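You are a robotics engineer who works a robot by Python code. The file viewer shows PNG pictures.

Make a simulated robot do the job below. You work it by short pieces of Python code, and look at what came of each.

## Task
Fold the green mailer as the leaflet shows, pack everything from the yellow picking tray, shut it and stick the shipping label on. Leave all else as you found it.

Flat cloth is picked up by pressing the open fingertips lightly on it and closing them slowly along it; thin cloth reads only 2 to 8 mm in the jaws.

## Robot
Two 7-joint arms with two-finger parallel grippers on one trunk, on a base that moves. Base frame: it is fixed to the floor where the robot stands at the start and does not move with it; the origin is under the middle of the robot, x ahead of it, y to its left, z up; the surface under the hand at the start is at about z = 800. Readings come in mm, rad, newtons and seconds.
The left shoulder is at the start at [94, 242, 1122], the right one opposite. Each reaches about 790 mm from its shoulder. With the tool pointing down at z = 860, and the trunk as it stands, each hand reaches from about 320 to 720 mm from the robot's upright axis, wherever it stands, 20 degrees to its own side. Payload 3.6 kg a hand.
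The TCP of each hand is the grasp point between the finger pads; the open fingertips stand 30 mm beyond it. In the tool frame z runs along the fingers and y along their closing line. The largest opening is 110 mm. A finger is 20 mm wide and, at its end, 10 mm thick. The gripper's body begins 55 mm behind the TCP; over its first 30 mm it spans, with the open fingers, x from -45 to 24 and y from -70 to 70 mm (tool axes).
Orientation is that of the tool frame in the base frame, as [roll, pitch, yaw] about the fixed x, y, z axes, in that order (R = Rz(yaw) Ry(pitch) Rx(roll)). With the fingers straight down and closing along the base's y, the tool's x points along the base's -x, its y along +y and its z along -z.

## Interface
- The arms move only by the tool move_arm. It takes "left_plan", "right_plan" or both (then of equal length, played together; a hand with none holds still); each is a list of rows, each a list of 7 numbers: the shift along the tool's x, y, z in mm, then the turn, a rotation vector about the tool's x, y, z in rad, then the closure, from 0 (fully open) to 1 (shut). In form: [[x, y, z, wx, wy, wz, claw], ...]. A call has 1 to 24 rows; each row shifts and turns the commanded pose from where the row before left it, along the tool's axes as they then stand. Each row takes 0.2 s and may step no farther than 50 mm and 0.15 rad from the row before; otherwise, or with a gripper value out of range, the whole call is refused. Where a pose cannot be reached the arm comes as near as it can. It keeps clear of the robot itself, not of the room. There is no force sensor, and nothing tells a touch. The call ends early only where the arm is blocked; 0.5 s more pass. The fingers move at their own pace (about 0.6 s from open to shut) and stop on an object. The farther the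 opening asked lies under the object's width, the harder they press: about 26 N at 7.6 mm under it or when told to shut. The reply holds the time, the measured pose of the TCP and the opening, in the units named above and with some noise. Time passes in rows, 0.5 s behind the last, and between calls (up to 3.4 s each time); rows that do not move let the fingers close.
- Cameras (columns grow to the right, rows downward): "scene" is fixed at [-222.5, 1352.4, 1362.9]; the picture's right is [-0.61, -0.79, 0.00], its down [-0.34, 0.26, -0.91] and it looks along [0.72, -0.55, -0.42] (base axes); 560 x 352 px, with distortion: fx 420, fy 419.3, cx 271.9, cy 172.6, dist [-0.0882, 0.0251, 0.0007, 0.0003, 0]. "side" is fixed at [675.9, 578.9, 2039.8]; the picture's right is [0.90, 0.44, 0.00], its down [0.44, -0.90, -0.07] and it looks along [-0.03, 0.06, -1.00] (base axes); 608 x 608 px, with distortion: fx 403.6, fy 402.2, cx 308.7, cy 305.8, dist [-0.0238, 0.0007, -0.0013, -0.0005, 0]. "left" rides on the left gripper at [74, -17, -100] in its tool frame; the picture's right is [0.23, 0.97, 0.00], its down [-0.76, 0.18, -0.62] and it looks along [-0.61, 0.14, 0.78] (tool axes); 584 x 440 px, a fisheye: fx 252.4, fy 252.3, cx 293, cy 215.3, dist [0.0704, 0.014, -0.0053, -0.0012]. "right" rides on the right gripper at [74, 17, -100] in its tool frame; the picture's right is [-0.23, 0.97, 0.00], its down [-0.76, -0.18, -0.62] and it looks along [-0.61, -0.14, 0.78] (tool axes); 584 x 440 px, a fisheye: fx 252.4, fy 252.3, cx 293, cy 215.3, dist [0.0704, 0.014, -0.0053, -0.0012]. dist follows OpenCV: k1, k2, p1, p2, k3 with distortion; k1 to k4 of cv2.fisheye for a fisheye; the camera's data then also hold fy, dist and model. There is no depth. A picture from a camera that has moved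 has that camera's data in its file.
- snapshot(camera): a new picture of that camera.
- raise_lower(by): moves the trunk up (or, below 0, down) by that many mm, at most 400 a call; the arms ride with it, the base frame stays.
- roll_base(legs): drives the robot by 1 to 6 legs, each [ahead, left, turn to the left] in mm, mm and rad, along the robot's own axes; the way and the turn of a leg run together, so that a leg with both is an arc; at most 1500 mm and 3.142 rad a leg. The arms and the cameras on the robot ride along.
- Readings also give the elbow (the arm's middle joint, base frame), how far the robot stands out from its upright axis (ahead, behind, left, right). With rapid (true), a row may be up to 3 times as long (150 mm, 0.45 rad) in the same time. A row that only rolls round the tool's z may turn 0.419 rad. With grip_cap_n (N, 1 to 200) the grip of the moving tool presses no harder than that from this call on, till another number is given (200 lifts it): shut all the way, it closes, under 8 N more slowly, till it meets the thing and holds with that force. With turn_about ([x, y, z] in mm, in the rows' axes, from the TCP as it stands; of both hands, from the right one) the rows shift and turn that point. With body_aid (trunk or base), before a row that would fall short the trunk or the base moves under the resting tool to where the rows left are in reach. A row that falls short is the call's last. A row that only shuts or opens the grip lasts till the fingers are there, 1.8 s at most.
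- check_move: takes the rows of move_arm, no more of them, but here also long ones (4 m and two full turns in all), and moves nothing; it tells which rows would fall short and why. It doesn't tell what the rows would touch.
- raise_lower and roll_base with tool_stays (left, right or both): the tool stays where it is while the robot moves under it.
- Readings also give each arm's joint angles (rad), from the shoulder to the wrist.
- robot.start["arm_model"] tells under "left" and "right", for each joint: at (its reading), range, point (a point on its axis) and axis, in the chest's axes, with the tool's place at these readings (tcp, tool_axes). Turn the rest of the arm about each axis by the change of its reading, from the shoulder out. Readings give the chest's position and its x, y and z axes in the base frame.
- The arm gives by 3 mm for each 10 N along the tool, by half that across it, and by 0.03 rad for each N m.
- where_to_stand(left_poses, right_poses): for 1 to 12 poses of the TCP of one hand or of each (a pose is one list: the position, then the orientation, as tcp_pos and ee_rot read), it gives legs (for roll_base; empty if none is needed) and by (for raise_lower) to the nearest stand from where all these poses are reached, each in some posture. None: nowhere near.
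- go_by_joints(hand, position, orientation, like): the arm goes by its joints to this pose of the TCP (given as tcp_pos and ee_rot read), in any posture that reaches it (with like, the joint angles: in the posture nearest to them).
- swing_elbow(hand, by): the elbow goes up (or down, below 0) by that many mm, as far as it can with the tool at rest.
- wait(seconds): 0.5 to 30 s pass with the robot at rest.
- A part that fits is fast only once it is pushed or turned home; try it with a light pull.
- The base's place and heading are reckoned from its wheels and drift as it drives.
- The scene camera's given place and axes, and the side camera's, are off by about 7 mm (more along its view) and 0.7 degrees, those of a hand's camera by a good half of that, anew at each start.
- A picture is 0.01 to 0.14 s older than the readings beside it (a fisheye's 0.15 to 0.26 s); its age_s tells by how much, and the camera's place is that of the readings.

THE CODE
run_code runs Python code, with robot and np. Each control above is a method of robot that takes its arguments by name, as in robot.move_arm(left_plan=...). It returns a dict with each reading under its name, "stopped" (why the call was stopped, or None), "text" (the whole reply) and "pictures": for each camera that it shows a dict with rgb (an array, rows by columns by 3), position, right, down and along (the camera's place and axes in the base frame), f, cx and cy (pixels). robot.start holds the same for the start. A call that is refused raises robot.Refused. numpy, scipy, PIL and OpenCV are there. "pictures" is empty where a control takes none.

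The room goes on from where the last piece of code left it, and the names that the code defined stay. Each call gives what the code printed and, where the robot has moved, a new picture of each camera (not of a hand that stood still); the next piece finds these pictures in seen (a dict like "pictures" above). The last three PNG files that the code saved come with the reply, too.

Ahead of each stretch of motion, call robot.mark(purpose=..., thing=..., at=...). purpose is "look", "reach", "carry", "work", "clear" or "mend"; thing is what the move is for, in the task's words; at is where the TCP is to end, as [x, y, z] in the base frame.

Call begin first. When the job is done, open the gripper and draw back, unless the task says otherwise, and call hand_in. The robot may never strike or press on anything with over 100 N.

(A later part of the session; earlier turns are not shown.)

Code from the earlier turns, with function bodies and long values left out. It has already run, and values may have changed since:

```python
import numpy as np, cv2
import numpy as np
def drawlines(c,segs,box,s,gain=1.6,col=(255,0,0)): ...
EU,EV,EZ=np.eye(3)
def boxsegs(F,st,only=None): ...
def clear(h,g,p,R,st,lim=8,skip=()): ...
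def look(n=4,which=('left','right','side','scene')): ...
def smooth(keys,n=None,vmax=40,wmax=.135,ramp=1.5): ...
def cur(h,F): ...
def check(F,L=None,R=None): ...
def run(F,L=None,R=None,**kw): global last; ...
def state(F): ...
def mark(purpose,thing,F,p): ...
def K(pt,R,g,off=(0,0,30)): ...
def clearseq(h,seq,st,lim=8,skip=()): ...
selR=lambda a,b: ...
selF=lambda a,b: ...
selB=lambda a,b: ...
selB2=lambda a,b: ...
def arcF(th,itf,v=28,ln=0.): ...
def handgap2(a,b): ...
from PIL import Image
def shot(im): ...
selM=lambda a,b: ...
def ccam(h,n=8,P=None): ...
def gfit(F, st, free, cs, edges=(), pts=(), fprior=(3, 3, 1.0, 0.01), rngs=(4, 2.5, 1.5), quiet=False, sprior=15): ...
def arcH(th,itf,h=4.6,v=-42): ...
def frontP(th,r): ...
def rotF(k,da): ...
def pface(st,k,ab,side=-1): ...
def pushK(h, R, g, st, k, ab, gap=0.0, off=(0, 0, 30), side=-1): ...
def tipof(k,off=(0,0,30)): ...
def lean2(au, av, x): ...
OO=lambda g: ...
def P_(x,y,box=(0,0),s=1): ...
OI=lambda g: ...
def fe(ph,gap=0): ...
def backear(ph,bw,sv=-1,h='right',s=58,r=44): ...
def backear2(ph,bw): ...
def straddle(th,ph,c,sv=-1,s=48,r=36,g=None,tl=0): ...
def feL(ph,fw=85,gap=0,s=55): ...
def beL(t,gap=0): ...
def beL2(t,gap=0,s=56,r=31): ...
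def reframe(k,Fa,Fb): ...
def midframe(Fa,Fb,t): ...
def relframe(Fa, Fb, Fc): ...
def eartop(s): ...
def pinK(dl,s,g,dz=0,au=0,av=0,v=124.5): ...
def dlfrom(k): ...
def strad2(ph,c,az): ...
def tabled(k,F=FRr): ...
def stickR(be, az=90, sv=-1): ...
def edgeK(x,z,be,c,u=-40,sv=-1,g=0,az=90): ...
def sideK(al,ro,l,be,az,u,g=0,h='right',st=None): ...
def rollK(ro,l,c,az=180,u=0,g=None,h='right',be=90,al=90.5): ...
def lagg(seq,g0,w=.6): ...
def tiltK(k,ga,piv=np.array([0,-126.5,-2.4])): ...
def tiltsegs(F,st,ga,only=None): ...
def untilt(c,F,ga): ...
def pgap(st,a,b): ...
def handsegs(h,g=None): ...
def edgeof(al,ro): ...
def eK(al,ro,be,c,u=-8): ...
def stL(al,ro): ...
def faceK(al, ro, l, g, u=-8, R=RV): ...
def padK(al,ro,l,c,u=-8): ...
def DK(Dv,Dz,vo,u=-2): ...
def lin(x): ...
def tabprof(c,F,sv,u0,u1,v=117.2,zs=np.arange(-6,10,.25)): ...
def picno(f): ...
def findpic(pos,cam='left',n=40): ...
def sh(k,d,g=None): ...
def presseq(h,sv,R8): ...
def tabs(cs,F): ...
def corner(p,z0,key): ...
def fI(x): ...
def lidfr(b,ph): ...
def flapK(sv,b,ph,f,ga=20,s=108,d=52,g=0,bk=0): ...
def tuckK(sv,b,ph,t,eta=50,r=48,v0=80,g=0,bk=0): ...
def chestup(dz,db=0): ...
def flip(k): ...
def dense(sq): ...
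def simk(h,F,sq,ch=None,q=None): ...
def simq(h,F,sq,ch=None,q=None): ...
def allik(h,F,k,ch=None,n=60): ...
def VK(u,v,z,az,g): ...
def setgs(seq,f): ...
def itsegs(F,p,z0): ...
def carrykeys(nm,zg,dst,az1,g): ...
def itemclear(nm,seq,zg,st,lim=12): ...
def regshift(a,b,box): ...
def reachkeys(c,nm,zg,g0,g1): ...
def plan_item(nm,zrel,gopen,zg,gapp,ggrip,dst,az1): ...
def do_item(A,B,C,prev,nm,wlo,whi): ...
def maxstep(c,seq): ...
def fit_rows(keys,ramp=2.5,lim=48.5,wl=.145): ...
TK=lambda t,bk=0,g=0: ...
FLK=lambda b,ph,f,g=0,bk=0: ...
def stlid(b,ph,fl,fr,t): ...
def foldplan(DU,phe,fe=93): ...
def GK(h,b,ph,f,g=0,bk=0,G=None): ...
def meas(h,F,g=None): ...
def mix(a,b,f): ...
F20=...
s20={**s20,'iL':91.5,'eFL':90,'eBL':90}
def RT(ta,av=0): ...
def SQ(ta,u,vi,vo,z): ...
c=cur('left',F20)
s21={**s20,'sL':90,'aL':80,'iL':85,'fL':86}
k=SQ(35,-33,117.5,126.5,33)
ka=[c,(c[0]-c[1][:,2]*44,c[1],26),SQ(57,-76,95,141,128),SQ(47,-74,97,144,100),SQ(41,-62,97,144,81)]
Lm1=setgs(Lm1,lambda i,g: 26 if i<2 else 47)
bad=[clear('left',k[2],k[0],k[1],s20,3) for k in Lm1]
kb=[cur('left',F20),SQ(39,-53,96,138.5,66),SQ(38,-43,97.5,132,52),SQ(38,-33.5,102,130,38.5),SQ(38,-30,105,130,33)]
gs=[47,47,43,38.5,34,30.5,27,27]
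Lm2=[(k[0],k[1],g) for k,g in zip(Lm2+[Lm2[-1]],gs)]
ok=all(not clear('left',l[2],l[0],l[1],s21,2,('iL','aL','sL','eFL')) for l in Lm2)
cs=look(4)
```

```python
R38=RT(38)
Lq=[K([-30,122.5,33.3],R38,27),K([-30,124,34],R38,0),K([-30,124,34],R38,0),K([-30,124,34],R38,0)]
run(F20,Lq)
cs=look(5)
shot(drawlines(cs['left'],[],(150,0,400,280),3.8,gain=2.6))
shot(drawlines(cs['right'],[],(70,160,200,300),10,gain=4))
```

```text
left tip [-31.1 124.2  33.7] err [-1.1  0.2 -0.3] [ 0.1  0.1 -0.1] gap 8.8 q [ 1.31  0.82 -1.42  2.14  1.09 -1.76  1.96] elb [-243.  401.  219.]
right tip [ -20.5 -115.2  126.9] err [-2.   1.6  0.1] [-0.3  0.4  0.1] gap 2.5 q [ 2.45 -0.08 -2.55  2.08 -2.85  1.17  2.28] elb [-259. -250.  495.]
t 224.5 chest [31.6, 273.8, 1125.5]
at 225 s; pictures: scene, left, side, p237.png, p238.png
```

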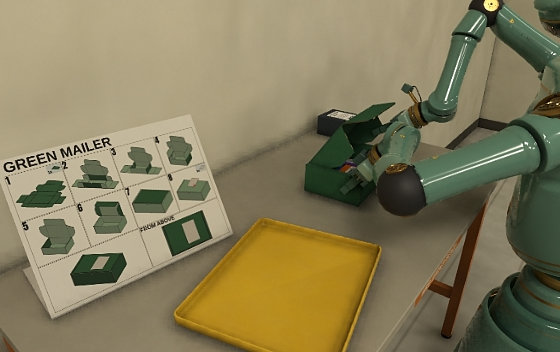

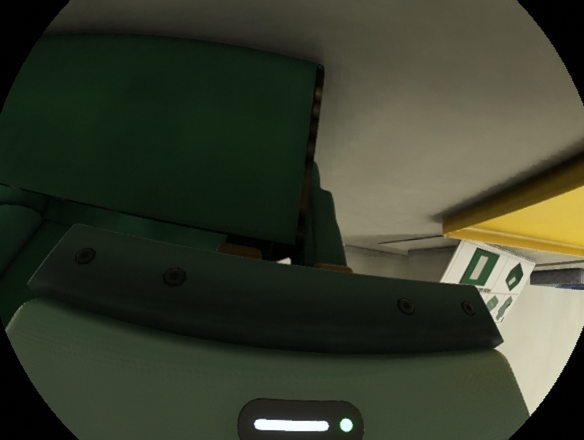

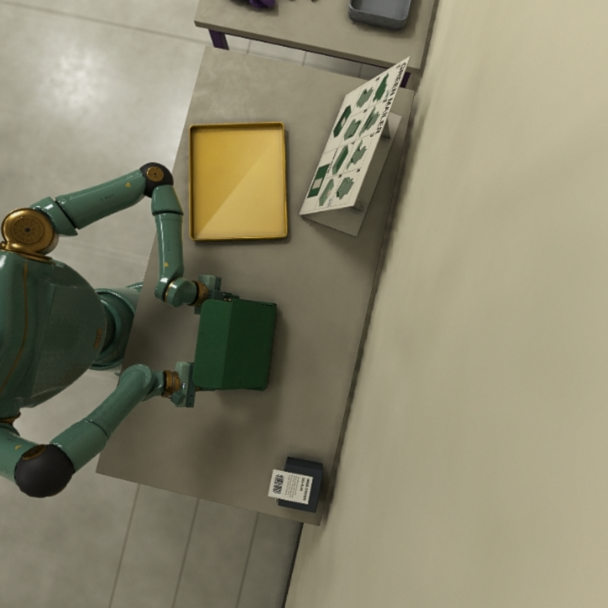

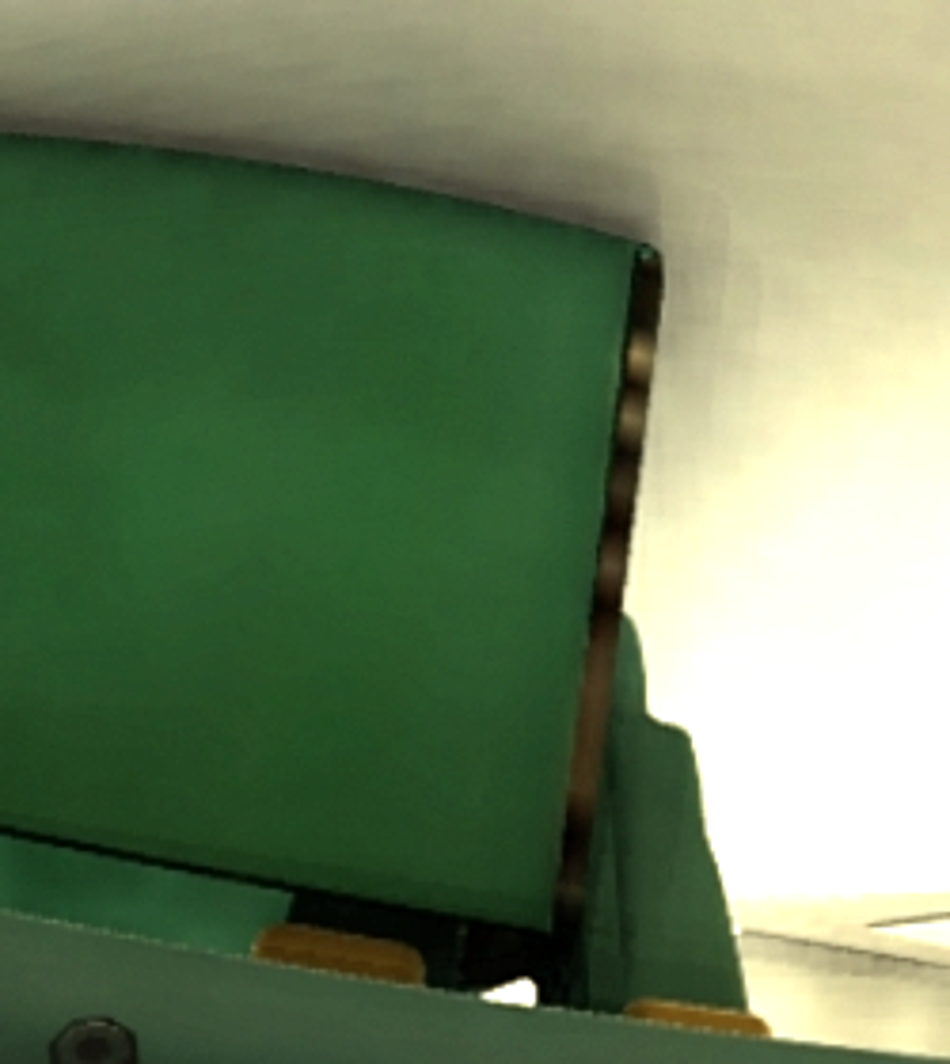

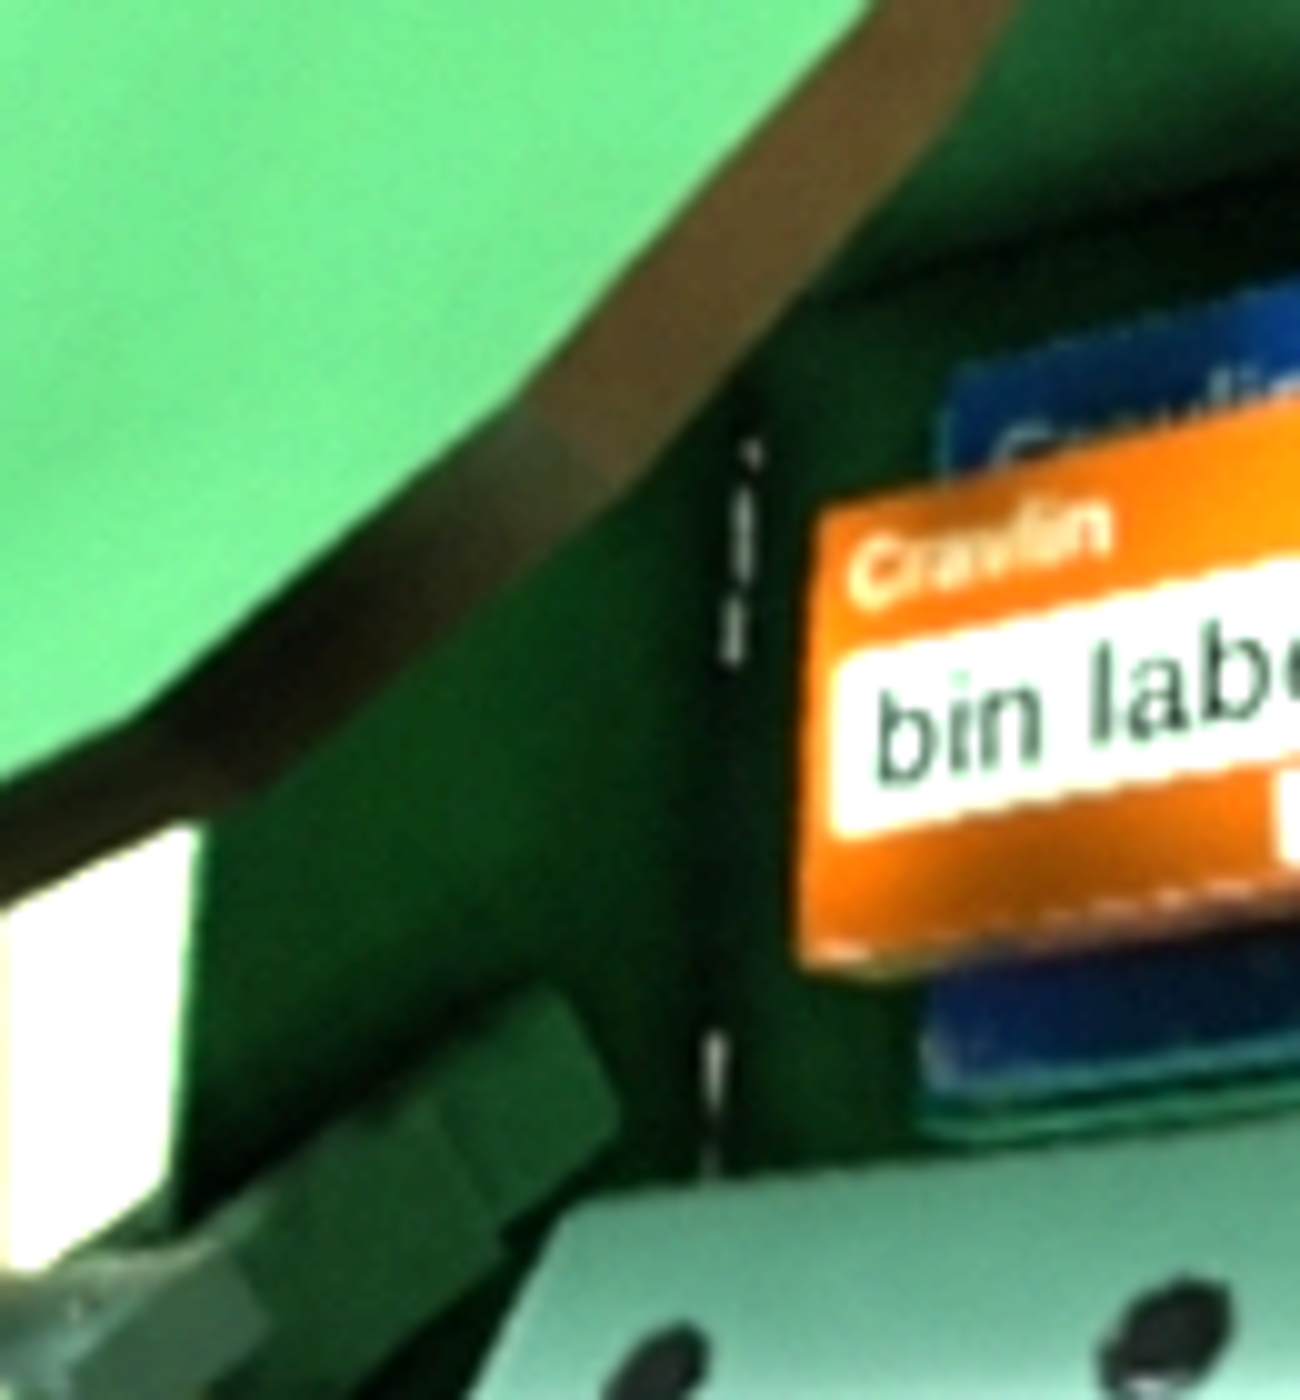

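```python
csq=cs
def tabline(c,rows,xs):
    im=lin(c['rgb']); o=[]
    for y0,y1 in rows:
        pr=im[y0:y1,xs[0]:xs[1],0]; b=np.median(pr,axis=1,keepdims=True); e=np.clip(pr-b,0,None); o.append((round(float(e.sum()/(y1-y0)*1e3),2),round(float((e**2*np.arange(*xs)).sum()/(e**2).sum()),2)))
    return o
TB=([(208,226),(264,275)],(136,149))
print('squeezed',tabline(cs['right'],*TB))
run(F20,[K([-30,124,30.5],R38,0),K([-30,124,28],R38,0)]); c1=look(5,('right',)); print('pressed',tabline(c1['right'],*TB))
run(F20,[K([-30,124,32],R38,0),K([-30,124,33],R38,24),K([-30,124,33.5],R38,24)]); cs=look(5); print('open',tabline(cs['right'],*TB))
shot(np.hstack([drawlines(c['right'],[],(100,180,170,290),9,gain=4) for c in (csq,c1,cs)]))
```

```text
squeezed [(7.05, 143.48), (6.23, 141.01)]
left tip [-28.9 123.4  31.8] err [ 1.1 -0.3  3.8] [-0.4  0.1 -0.5] gap 8.8 q [ 1.3   0.82 -1.42  2.13  1.07 -1.73  1.95] elb [-248.  402.  218.]
right tip [ -20.8 -114.6  127.7] err [-2.3  2.4  0.9] [-0.7  0.4 -0.1] gap 2.4 q [ 2.45 -0.08 -2.55  2.08 -2.85  1.17  2.28] elb [-260. -249.  495.]
t 225.1 chest [31.1, 273.9, 1125.7]
pressed [(0.2, 143.51), (0.08, 141.29)]
left tip [-31.1 123.   33.8] err [-1.  -0.9  0.3] [-0.3  0.1  0.2] gap 24.2 q [ 1.31  0.82 -1.42  2.14  1.08 -1.76  1.97] elb [-246.  403.  216.]
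right tip [ -20.3 -116.8  125.6] err [-1.8  0.1 -1.2] [-0.4  0.4 -0.1] gap 2.5 q [ 2.45 -0.08 -2.55  2.08 -2.85  1.17  2.28] elb [-260. -250.  496.]
t 225.9 chest [31.7, 273.7, 1125.5]
open [(0.21, 147.45), (0.38, 145.8)]
at 226 s; pictures: scene, left, side, p239.png
```

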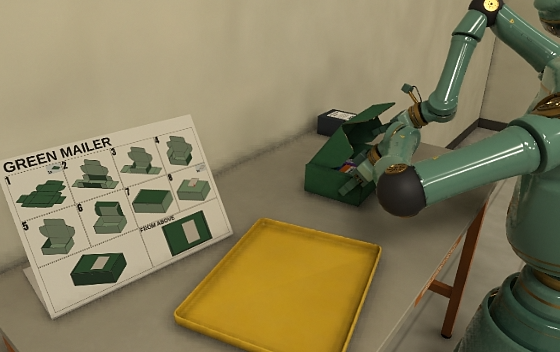

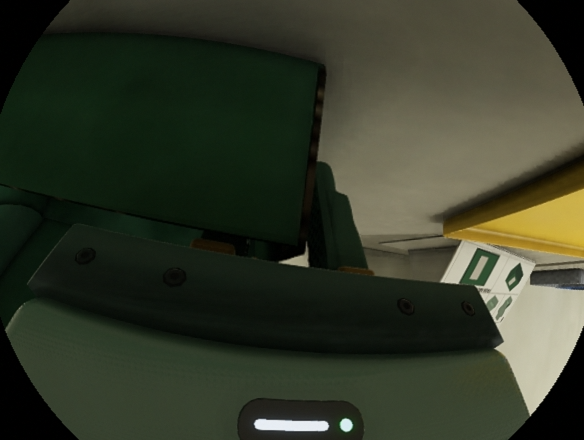

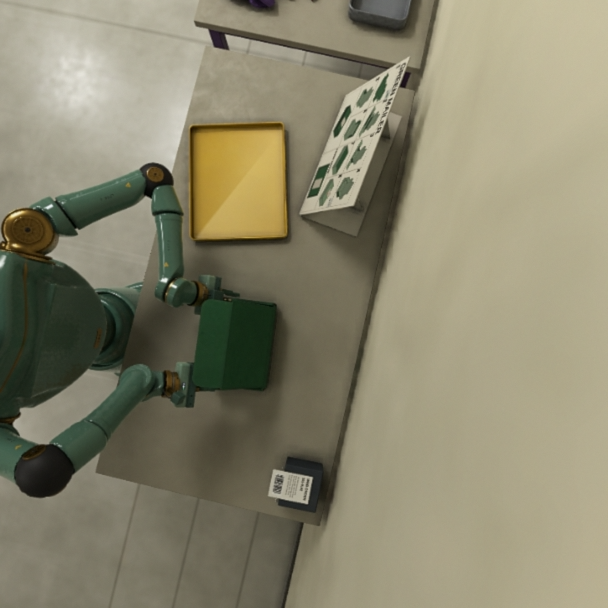

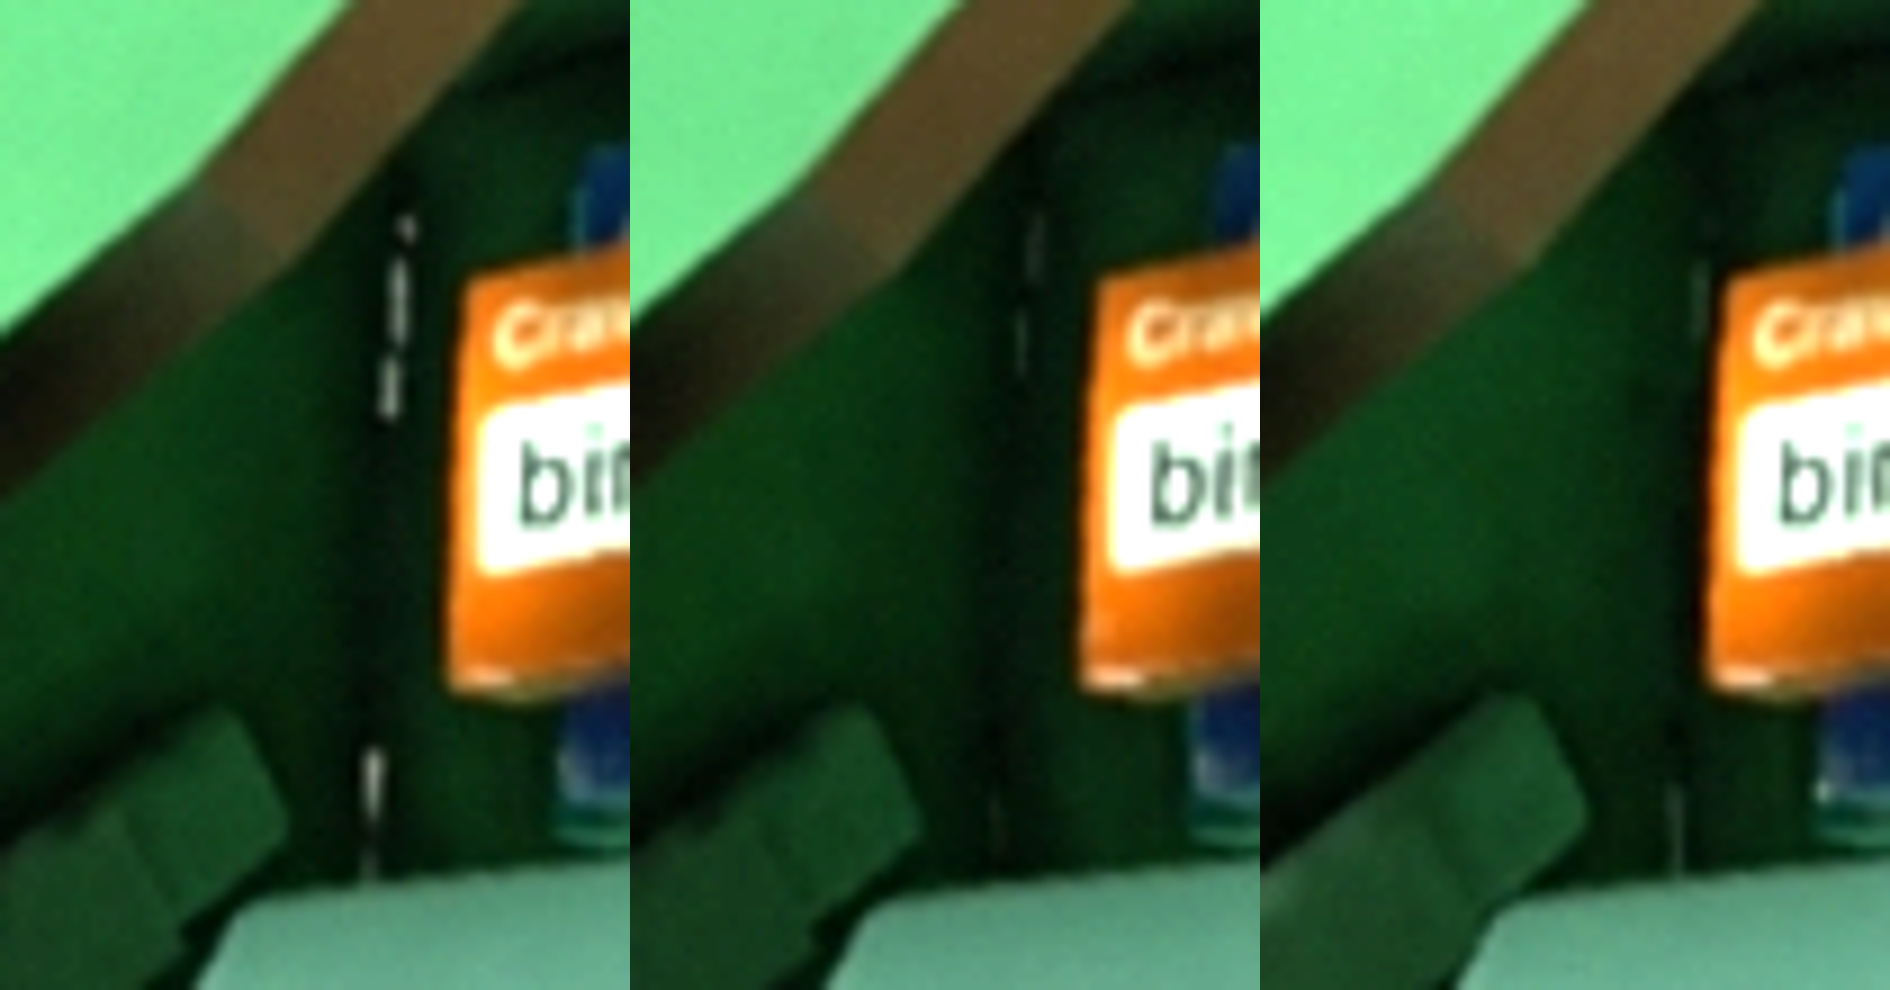

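```python
b0=K([-30,123.5,33.5],R38,0)
def prs(f): return sh(b0,(-.146*f,0,-.46*f))
run(F20,[b0,b0,prs(8),prs(16),prs(22)])
c1=look(5,('right','left')); print('pressed',tabline(c1['right'],*TB))
shot(np.hstack([drawlines(c['right'],[],(100,180,170,290),9,gain=4) for c in (csq,c1)]))
shot(np.hstack([drawlines(c['left'],[],(230,200,350,280),8,gain=4) for c in (csq,c1)]))
```

```text
left tip [-30.8 122.3  30.3] err [ 2.4 -1.   6.8] [-0.5 -0.2 -0.2] gap 8.8 q [ 1.32  0.82 -1.44  2.14  1.06 -1.74  1.97] elb [-245.  406.  218.]
right tip [ -19.8 -115.8  126.3] err [-1.3  1.1 -0.5] [-0.7  0.4  0.1] gap 2.3 q [ 2.45 -0.08 -2.55  2.08 -2.85  1.17  2.28] elb [-262. -249.  491.]
t 227.4 chest [31.2, 273.6, 1125.5]
pressed [(0.25, 143.88), (0.16, 141.08)]
at 227 s; pictures: scene, left, side, p240.png, p241.png
```

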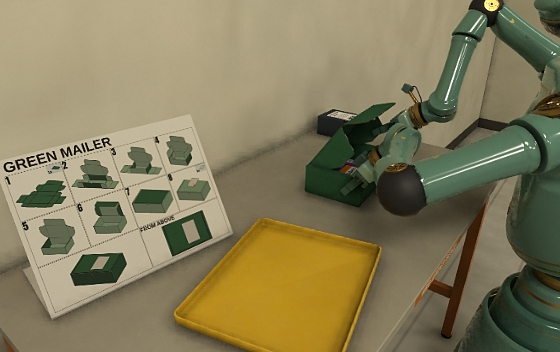

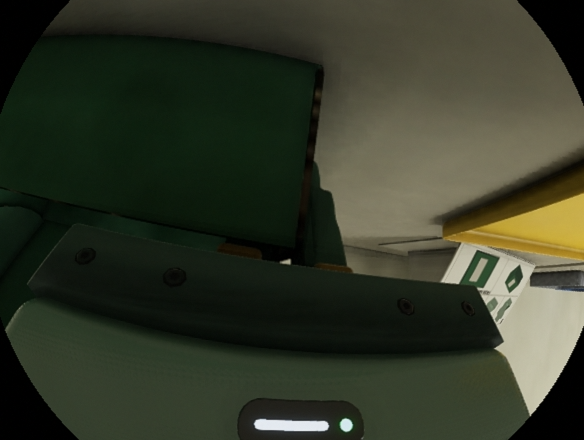

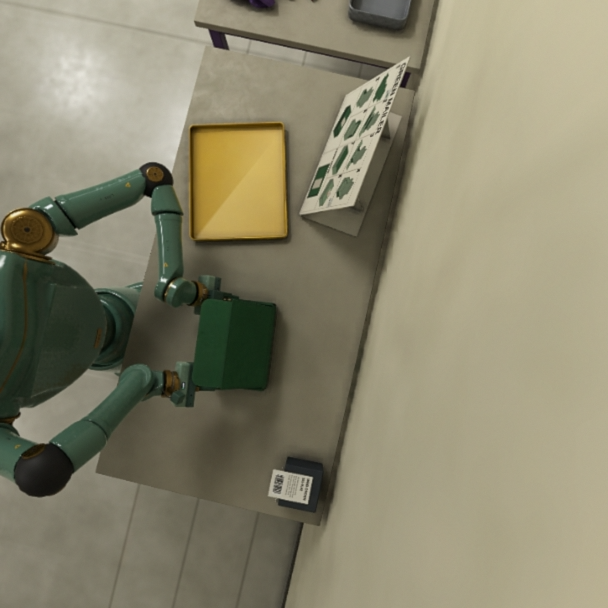

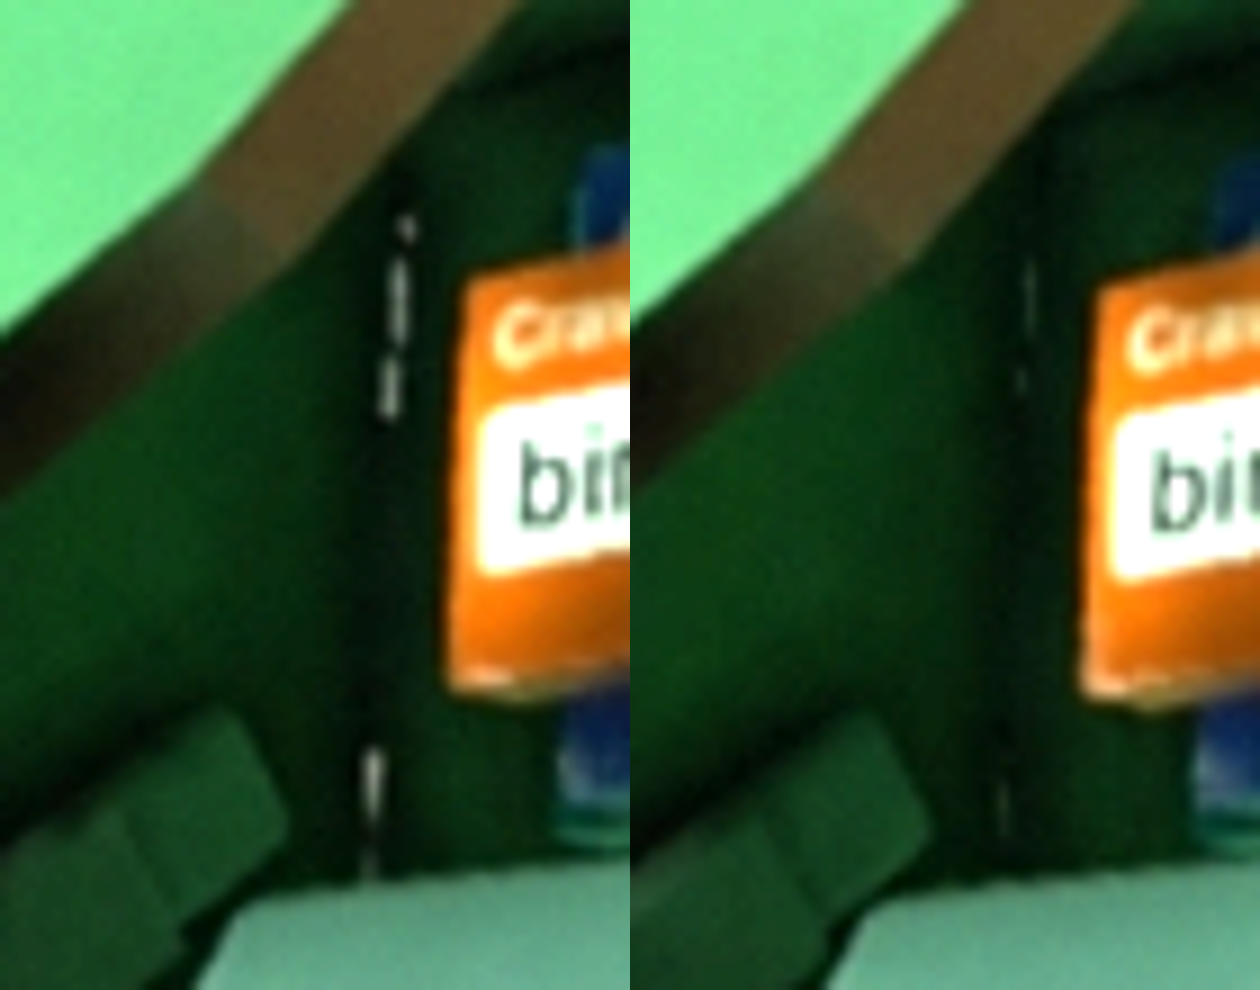

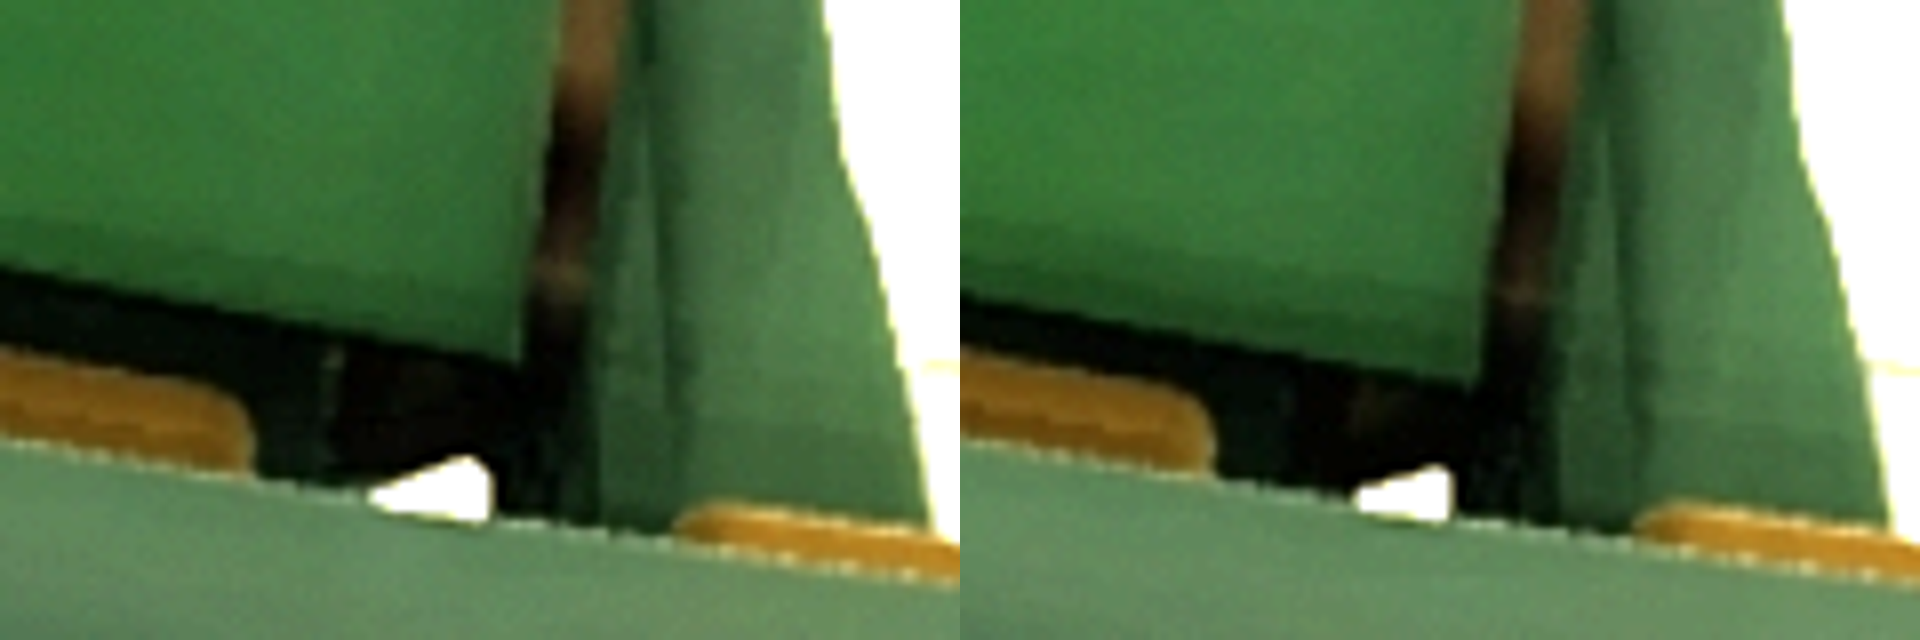

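```python
import inspect
c=look(4)
state(F20)
print(s20,s21)
print(tabline(c['right'],*TB),TB)
shot(cv2.resize(c['left']['rgb'],None,fx=2,fy=2,interpolation=cv2.INTER_CUBIC))
shot(cv2.resize(c['right']['rgb'],None,fx=2,fy=2,interpolation=cv2.INTER_CUBIC))
a=cv2.resize(c['side']['rgb'],None,fx=1.5,fy=1.5,interpolation=cv2.INTER_CUBIC); b=cv2.resize(c['scene']['rgb'],None,fx=1.8,fy=1.8,interpolation=cv2.INTER_CUBIC)
im=np.zeros((a.shape[0],a.shape[1]+b.shape[1],3),np.uint8); im[:,:a.shape[1]]=a; im[:b.shape[0],a.shape[1]:]=b; shot(im)
```

```text
left tip [-30.8 122.3  30.3] err [ 2.4 -1.   6.8] [-0.5 -0.2 -0.2] gap 8.8 q [ 1.32  0.82 -1.44  2.14  1.06 -1.74  1.97] elb [-245.  406.  218.]
right tip [ -19.8 -115.8  126.3] err [-1.3  1.1 -0.5] [-0.7  0.4  0.1] gap 2.3 q [ 2.45 -0.08 -2.55  2.08 -2.85  1.17  2.28] elb [-262. -249.  491.]
t 227.4 chest [31.2, 273.6, 1125.5]
{'f': np.float64(85.64327533819326), 'b': np.float64(90.43443756633434), 'eFR': 90, 'eBR': 90, 'eFL': 90, 'eBL': 90, 'fL': np.float64(103.30763513853063), 'sR': np.float64(90.17596209981134), 'aR': 90, 'iR': 90, 'sL': np.float64(82.64606060625592), 'aL': np.float64(31.159537171220578), 'iL': 91.5, 'fR': 93, 't': np.float64(42.13345525196935), 'lid': np.float64(33.809718732783736)} {'f': np.float64(85.64327533819326), 'b': np.float64(90.43443756633434), 'eFR': 90, 'eBR': 90, 'eFL': 90, 'eBL': 90, 'fL': 86, 'sR': np.float64(90.17596209981134), 'aR': 90, 'iR': 90, 'sL': 90, 'aL': 80, 'iL': 85, 'fR': 93, 't': np.float64(42.13345525196935), 'lid': np.float64(33.809718732783736)}
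[(0.24, 143.87), (0.14, 141.15)] ([(208, 226), (264, 275)], (136, 149))
at 227 s; pictures: p242.png, p243.png, p244.png
```

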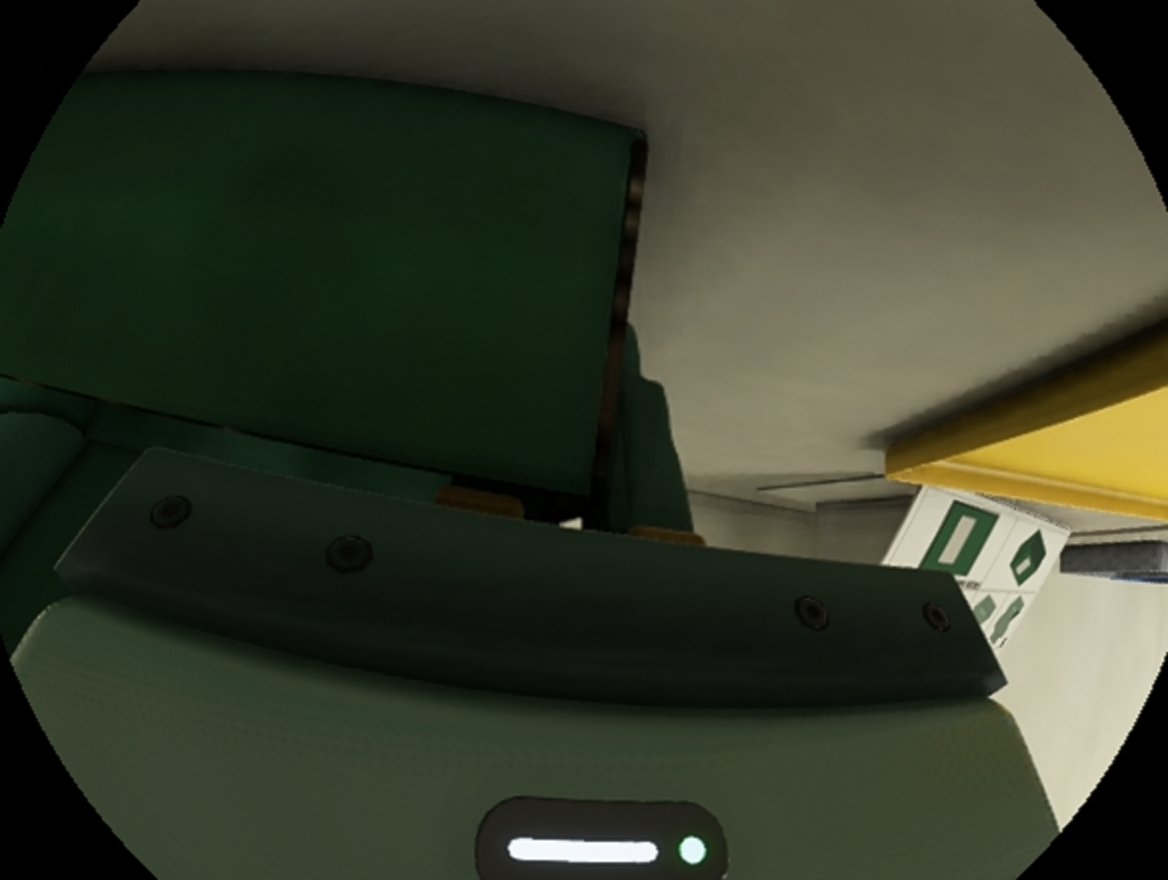

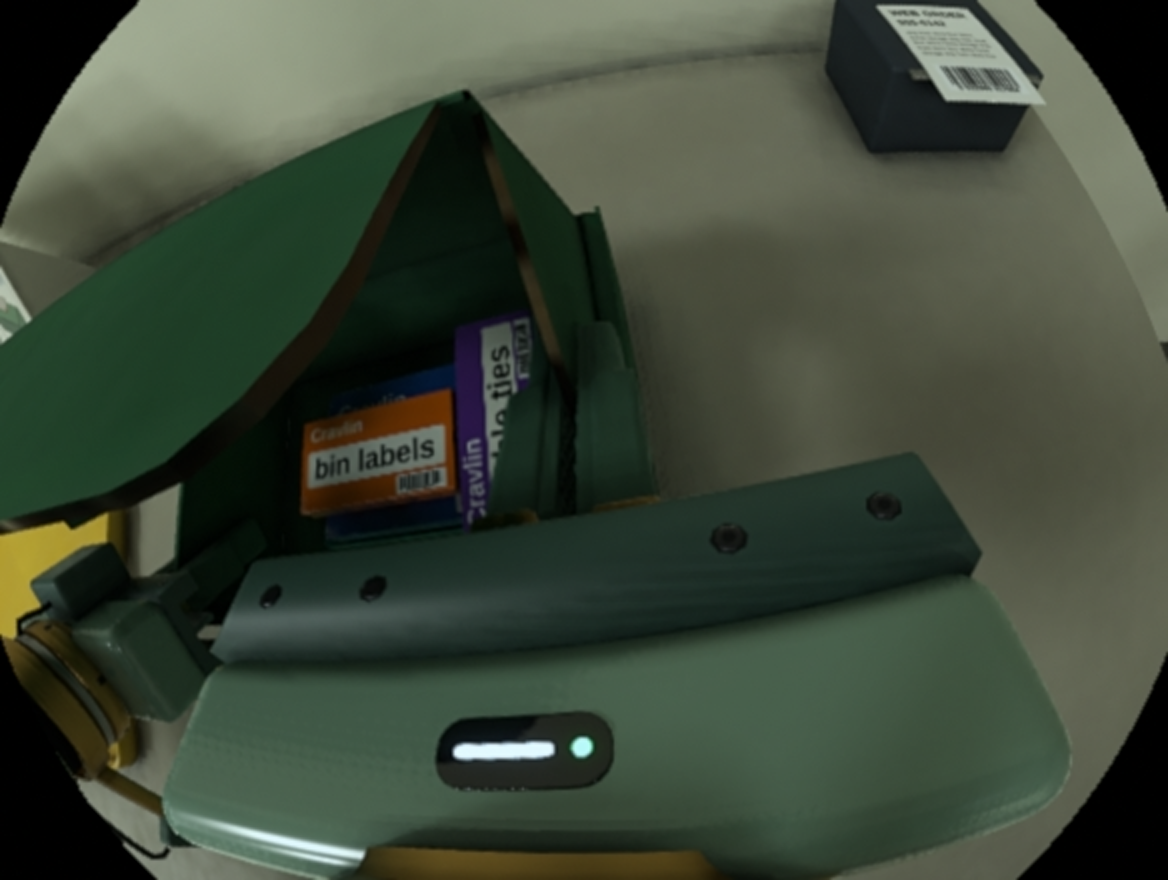

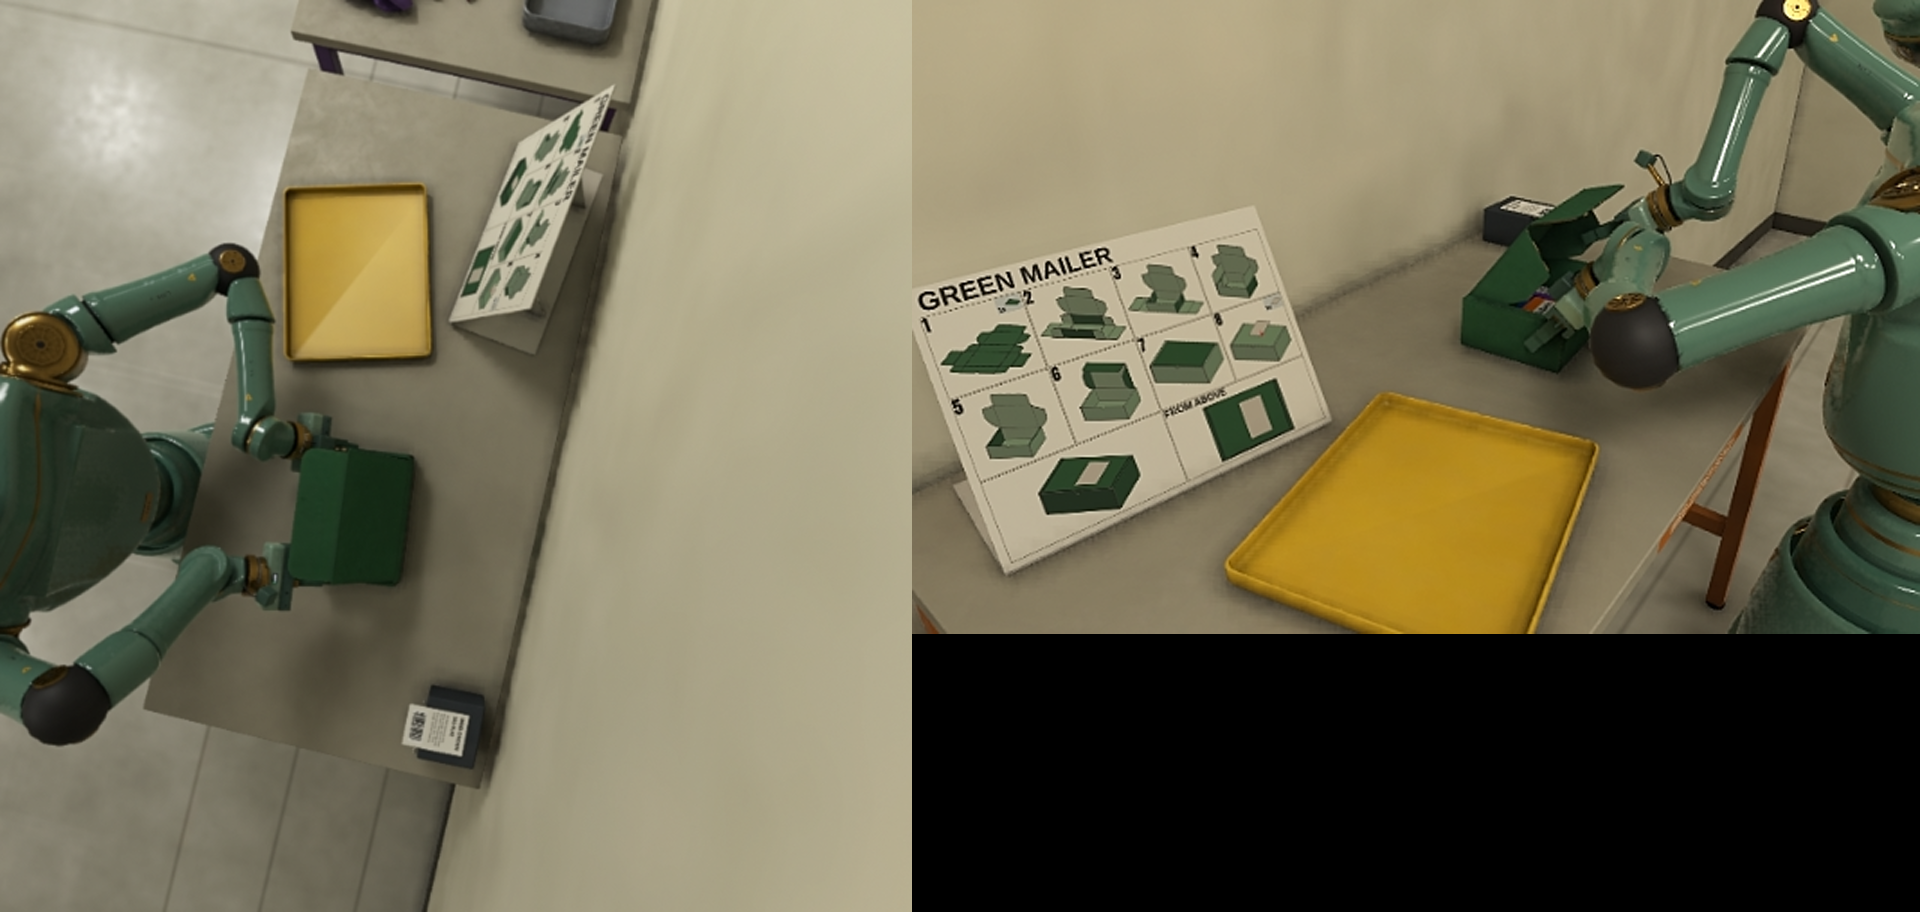

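```python
c22=c
mark('mend','left inner wall: tabs down into their slots',F20,prs(34)[0])
run(F20,L=[prs(28),prs(34),prs(34),prs(34)])
c=look(4,('left','right'))
print(tabline(c['right'],*TB))
def crop(c,box,s,gain=2.2,gam=.8):
    im=np.clip((np.clip(c['rgb']/255.*gain,0,1)**gam)*255,0,255).astype(np.uint8)
    return np.array(Image.fromarray(im).crop(box).resize((int((box[2]-box[0])*s),int((box[3]-box[1])*s)),Image.BICUBIC))
shot(np.hstack([crop(c22['left'],(200,40,380,290),4,3),crop(c['left'],(200,40,380,290),4,3)]))
shot(np.hstack([crop(c22['right'],(70,170,200,310),7,4),crop(c['right'],(70,170,200,310),7,4)]))
```

```text
left tip [-30.9 122.3  30.4] err [ 3.9 -1.  12.4] [-0.3 -0.4 -0.3] gap 8.8 q [ 1.31  0.82 -1.44  2.14  1.06 -1.74  1.97] elb [-245.  406.  218.]
right tip [ -20.1 -115.8  126.5] err [-1.6  1.  -0.4] [-0.6  0.1  0.2] gap 2.3 q [ 2.45 -0.08 -2.55  2.08 -2.85  1.17  2.28] elb [-259. -247.  495.]
t 228.3 chest [31.6, 271.8, 1127.4]
[(0.32, 143.91), (0.17, 141.11)]
at 228 s; pictures: scene, side, p245.png, p246.png
```

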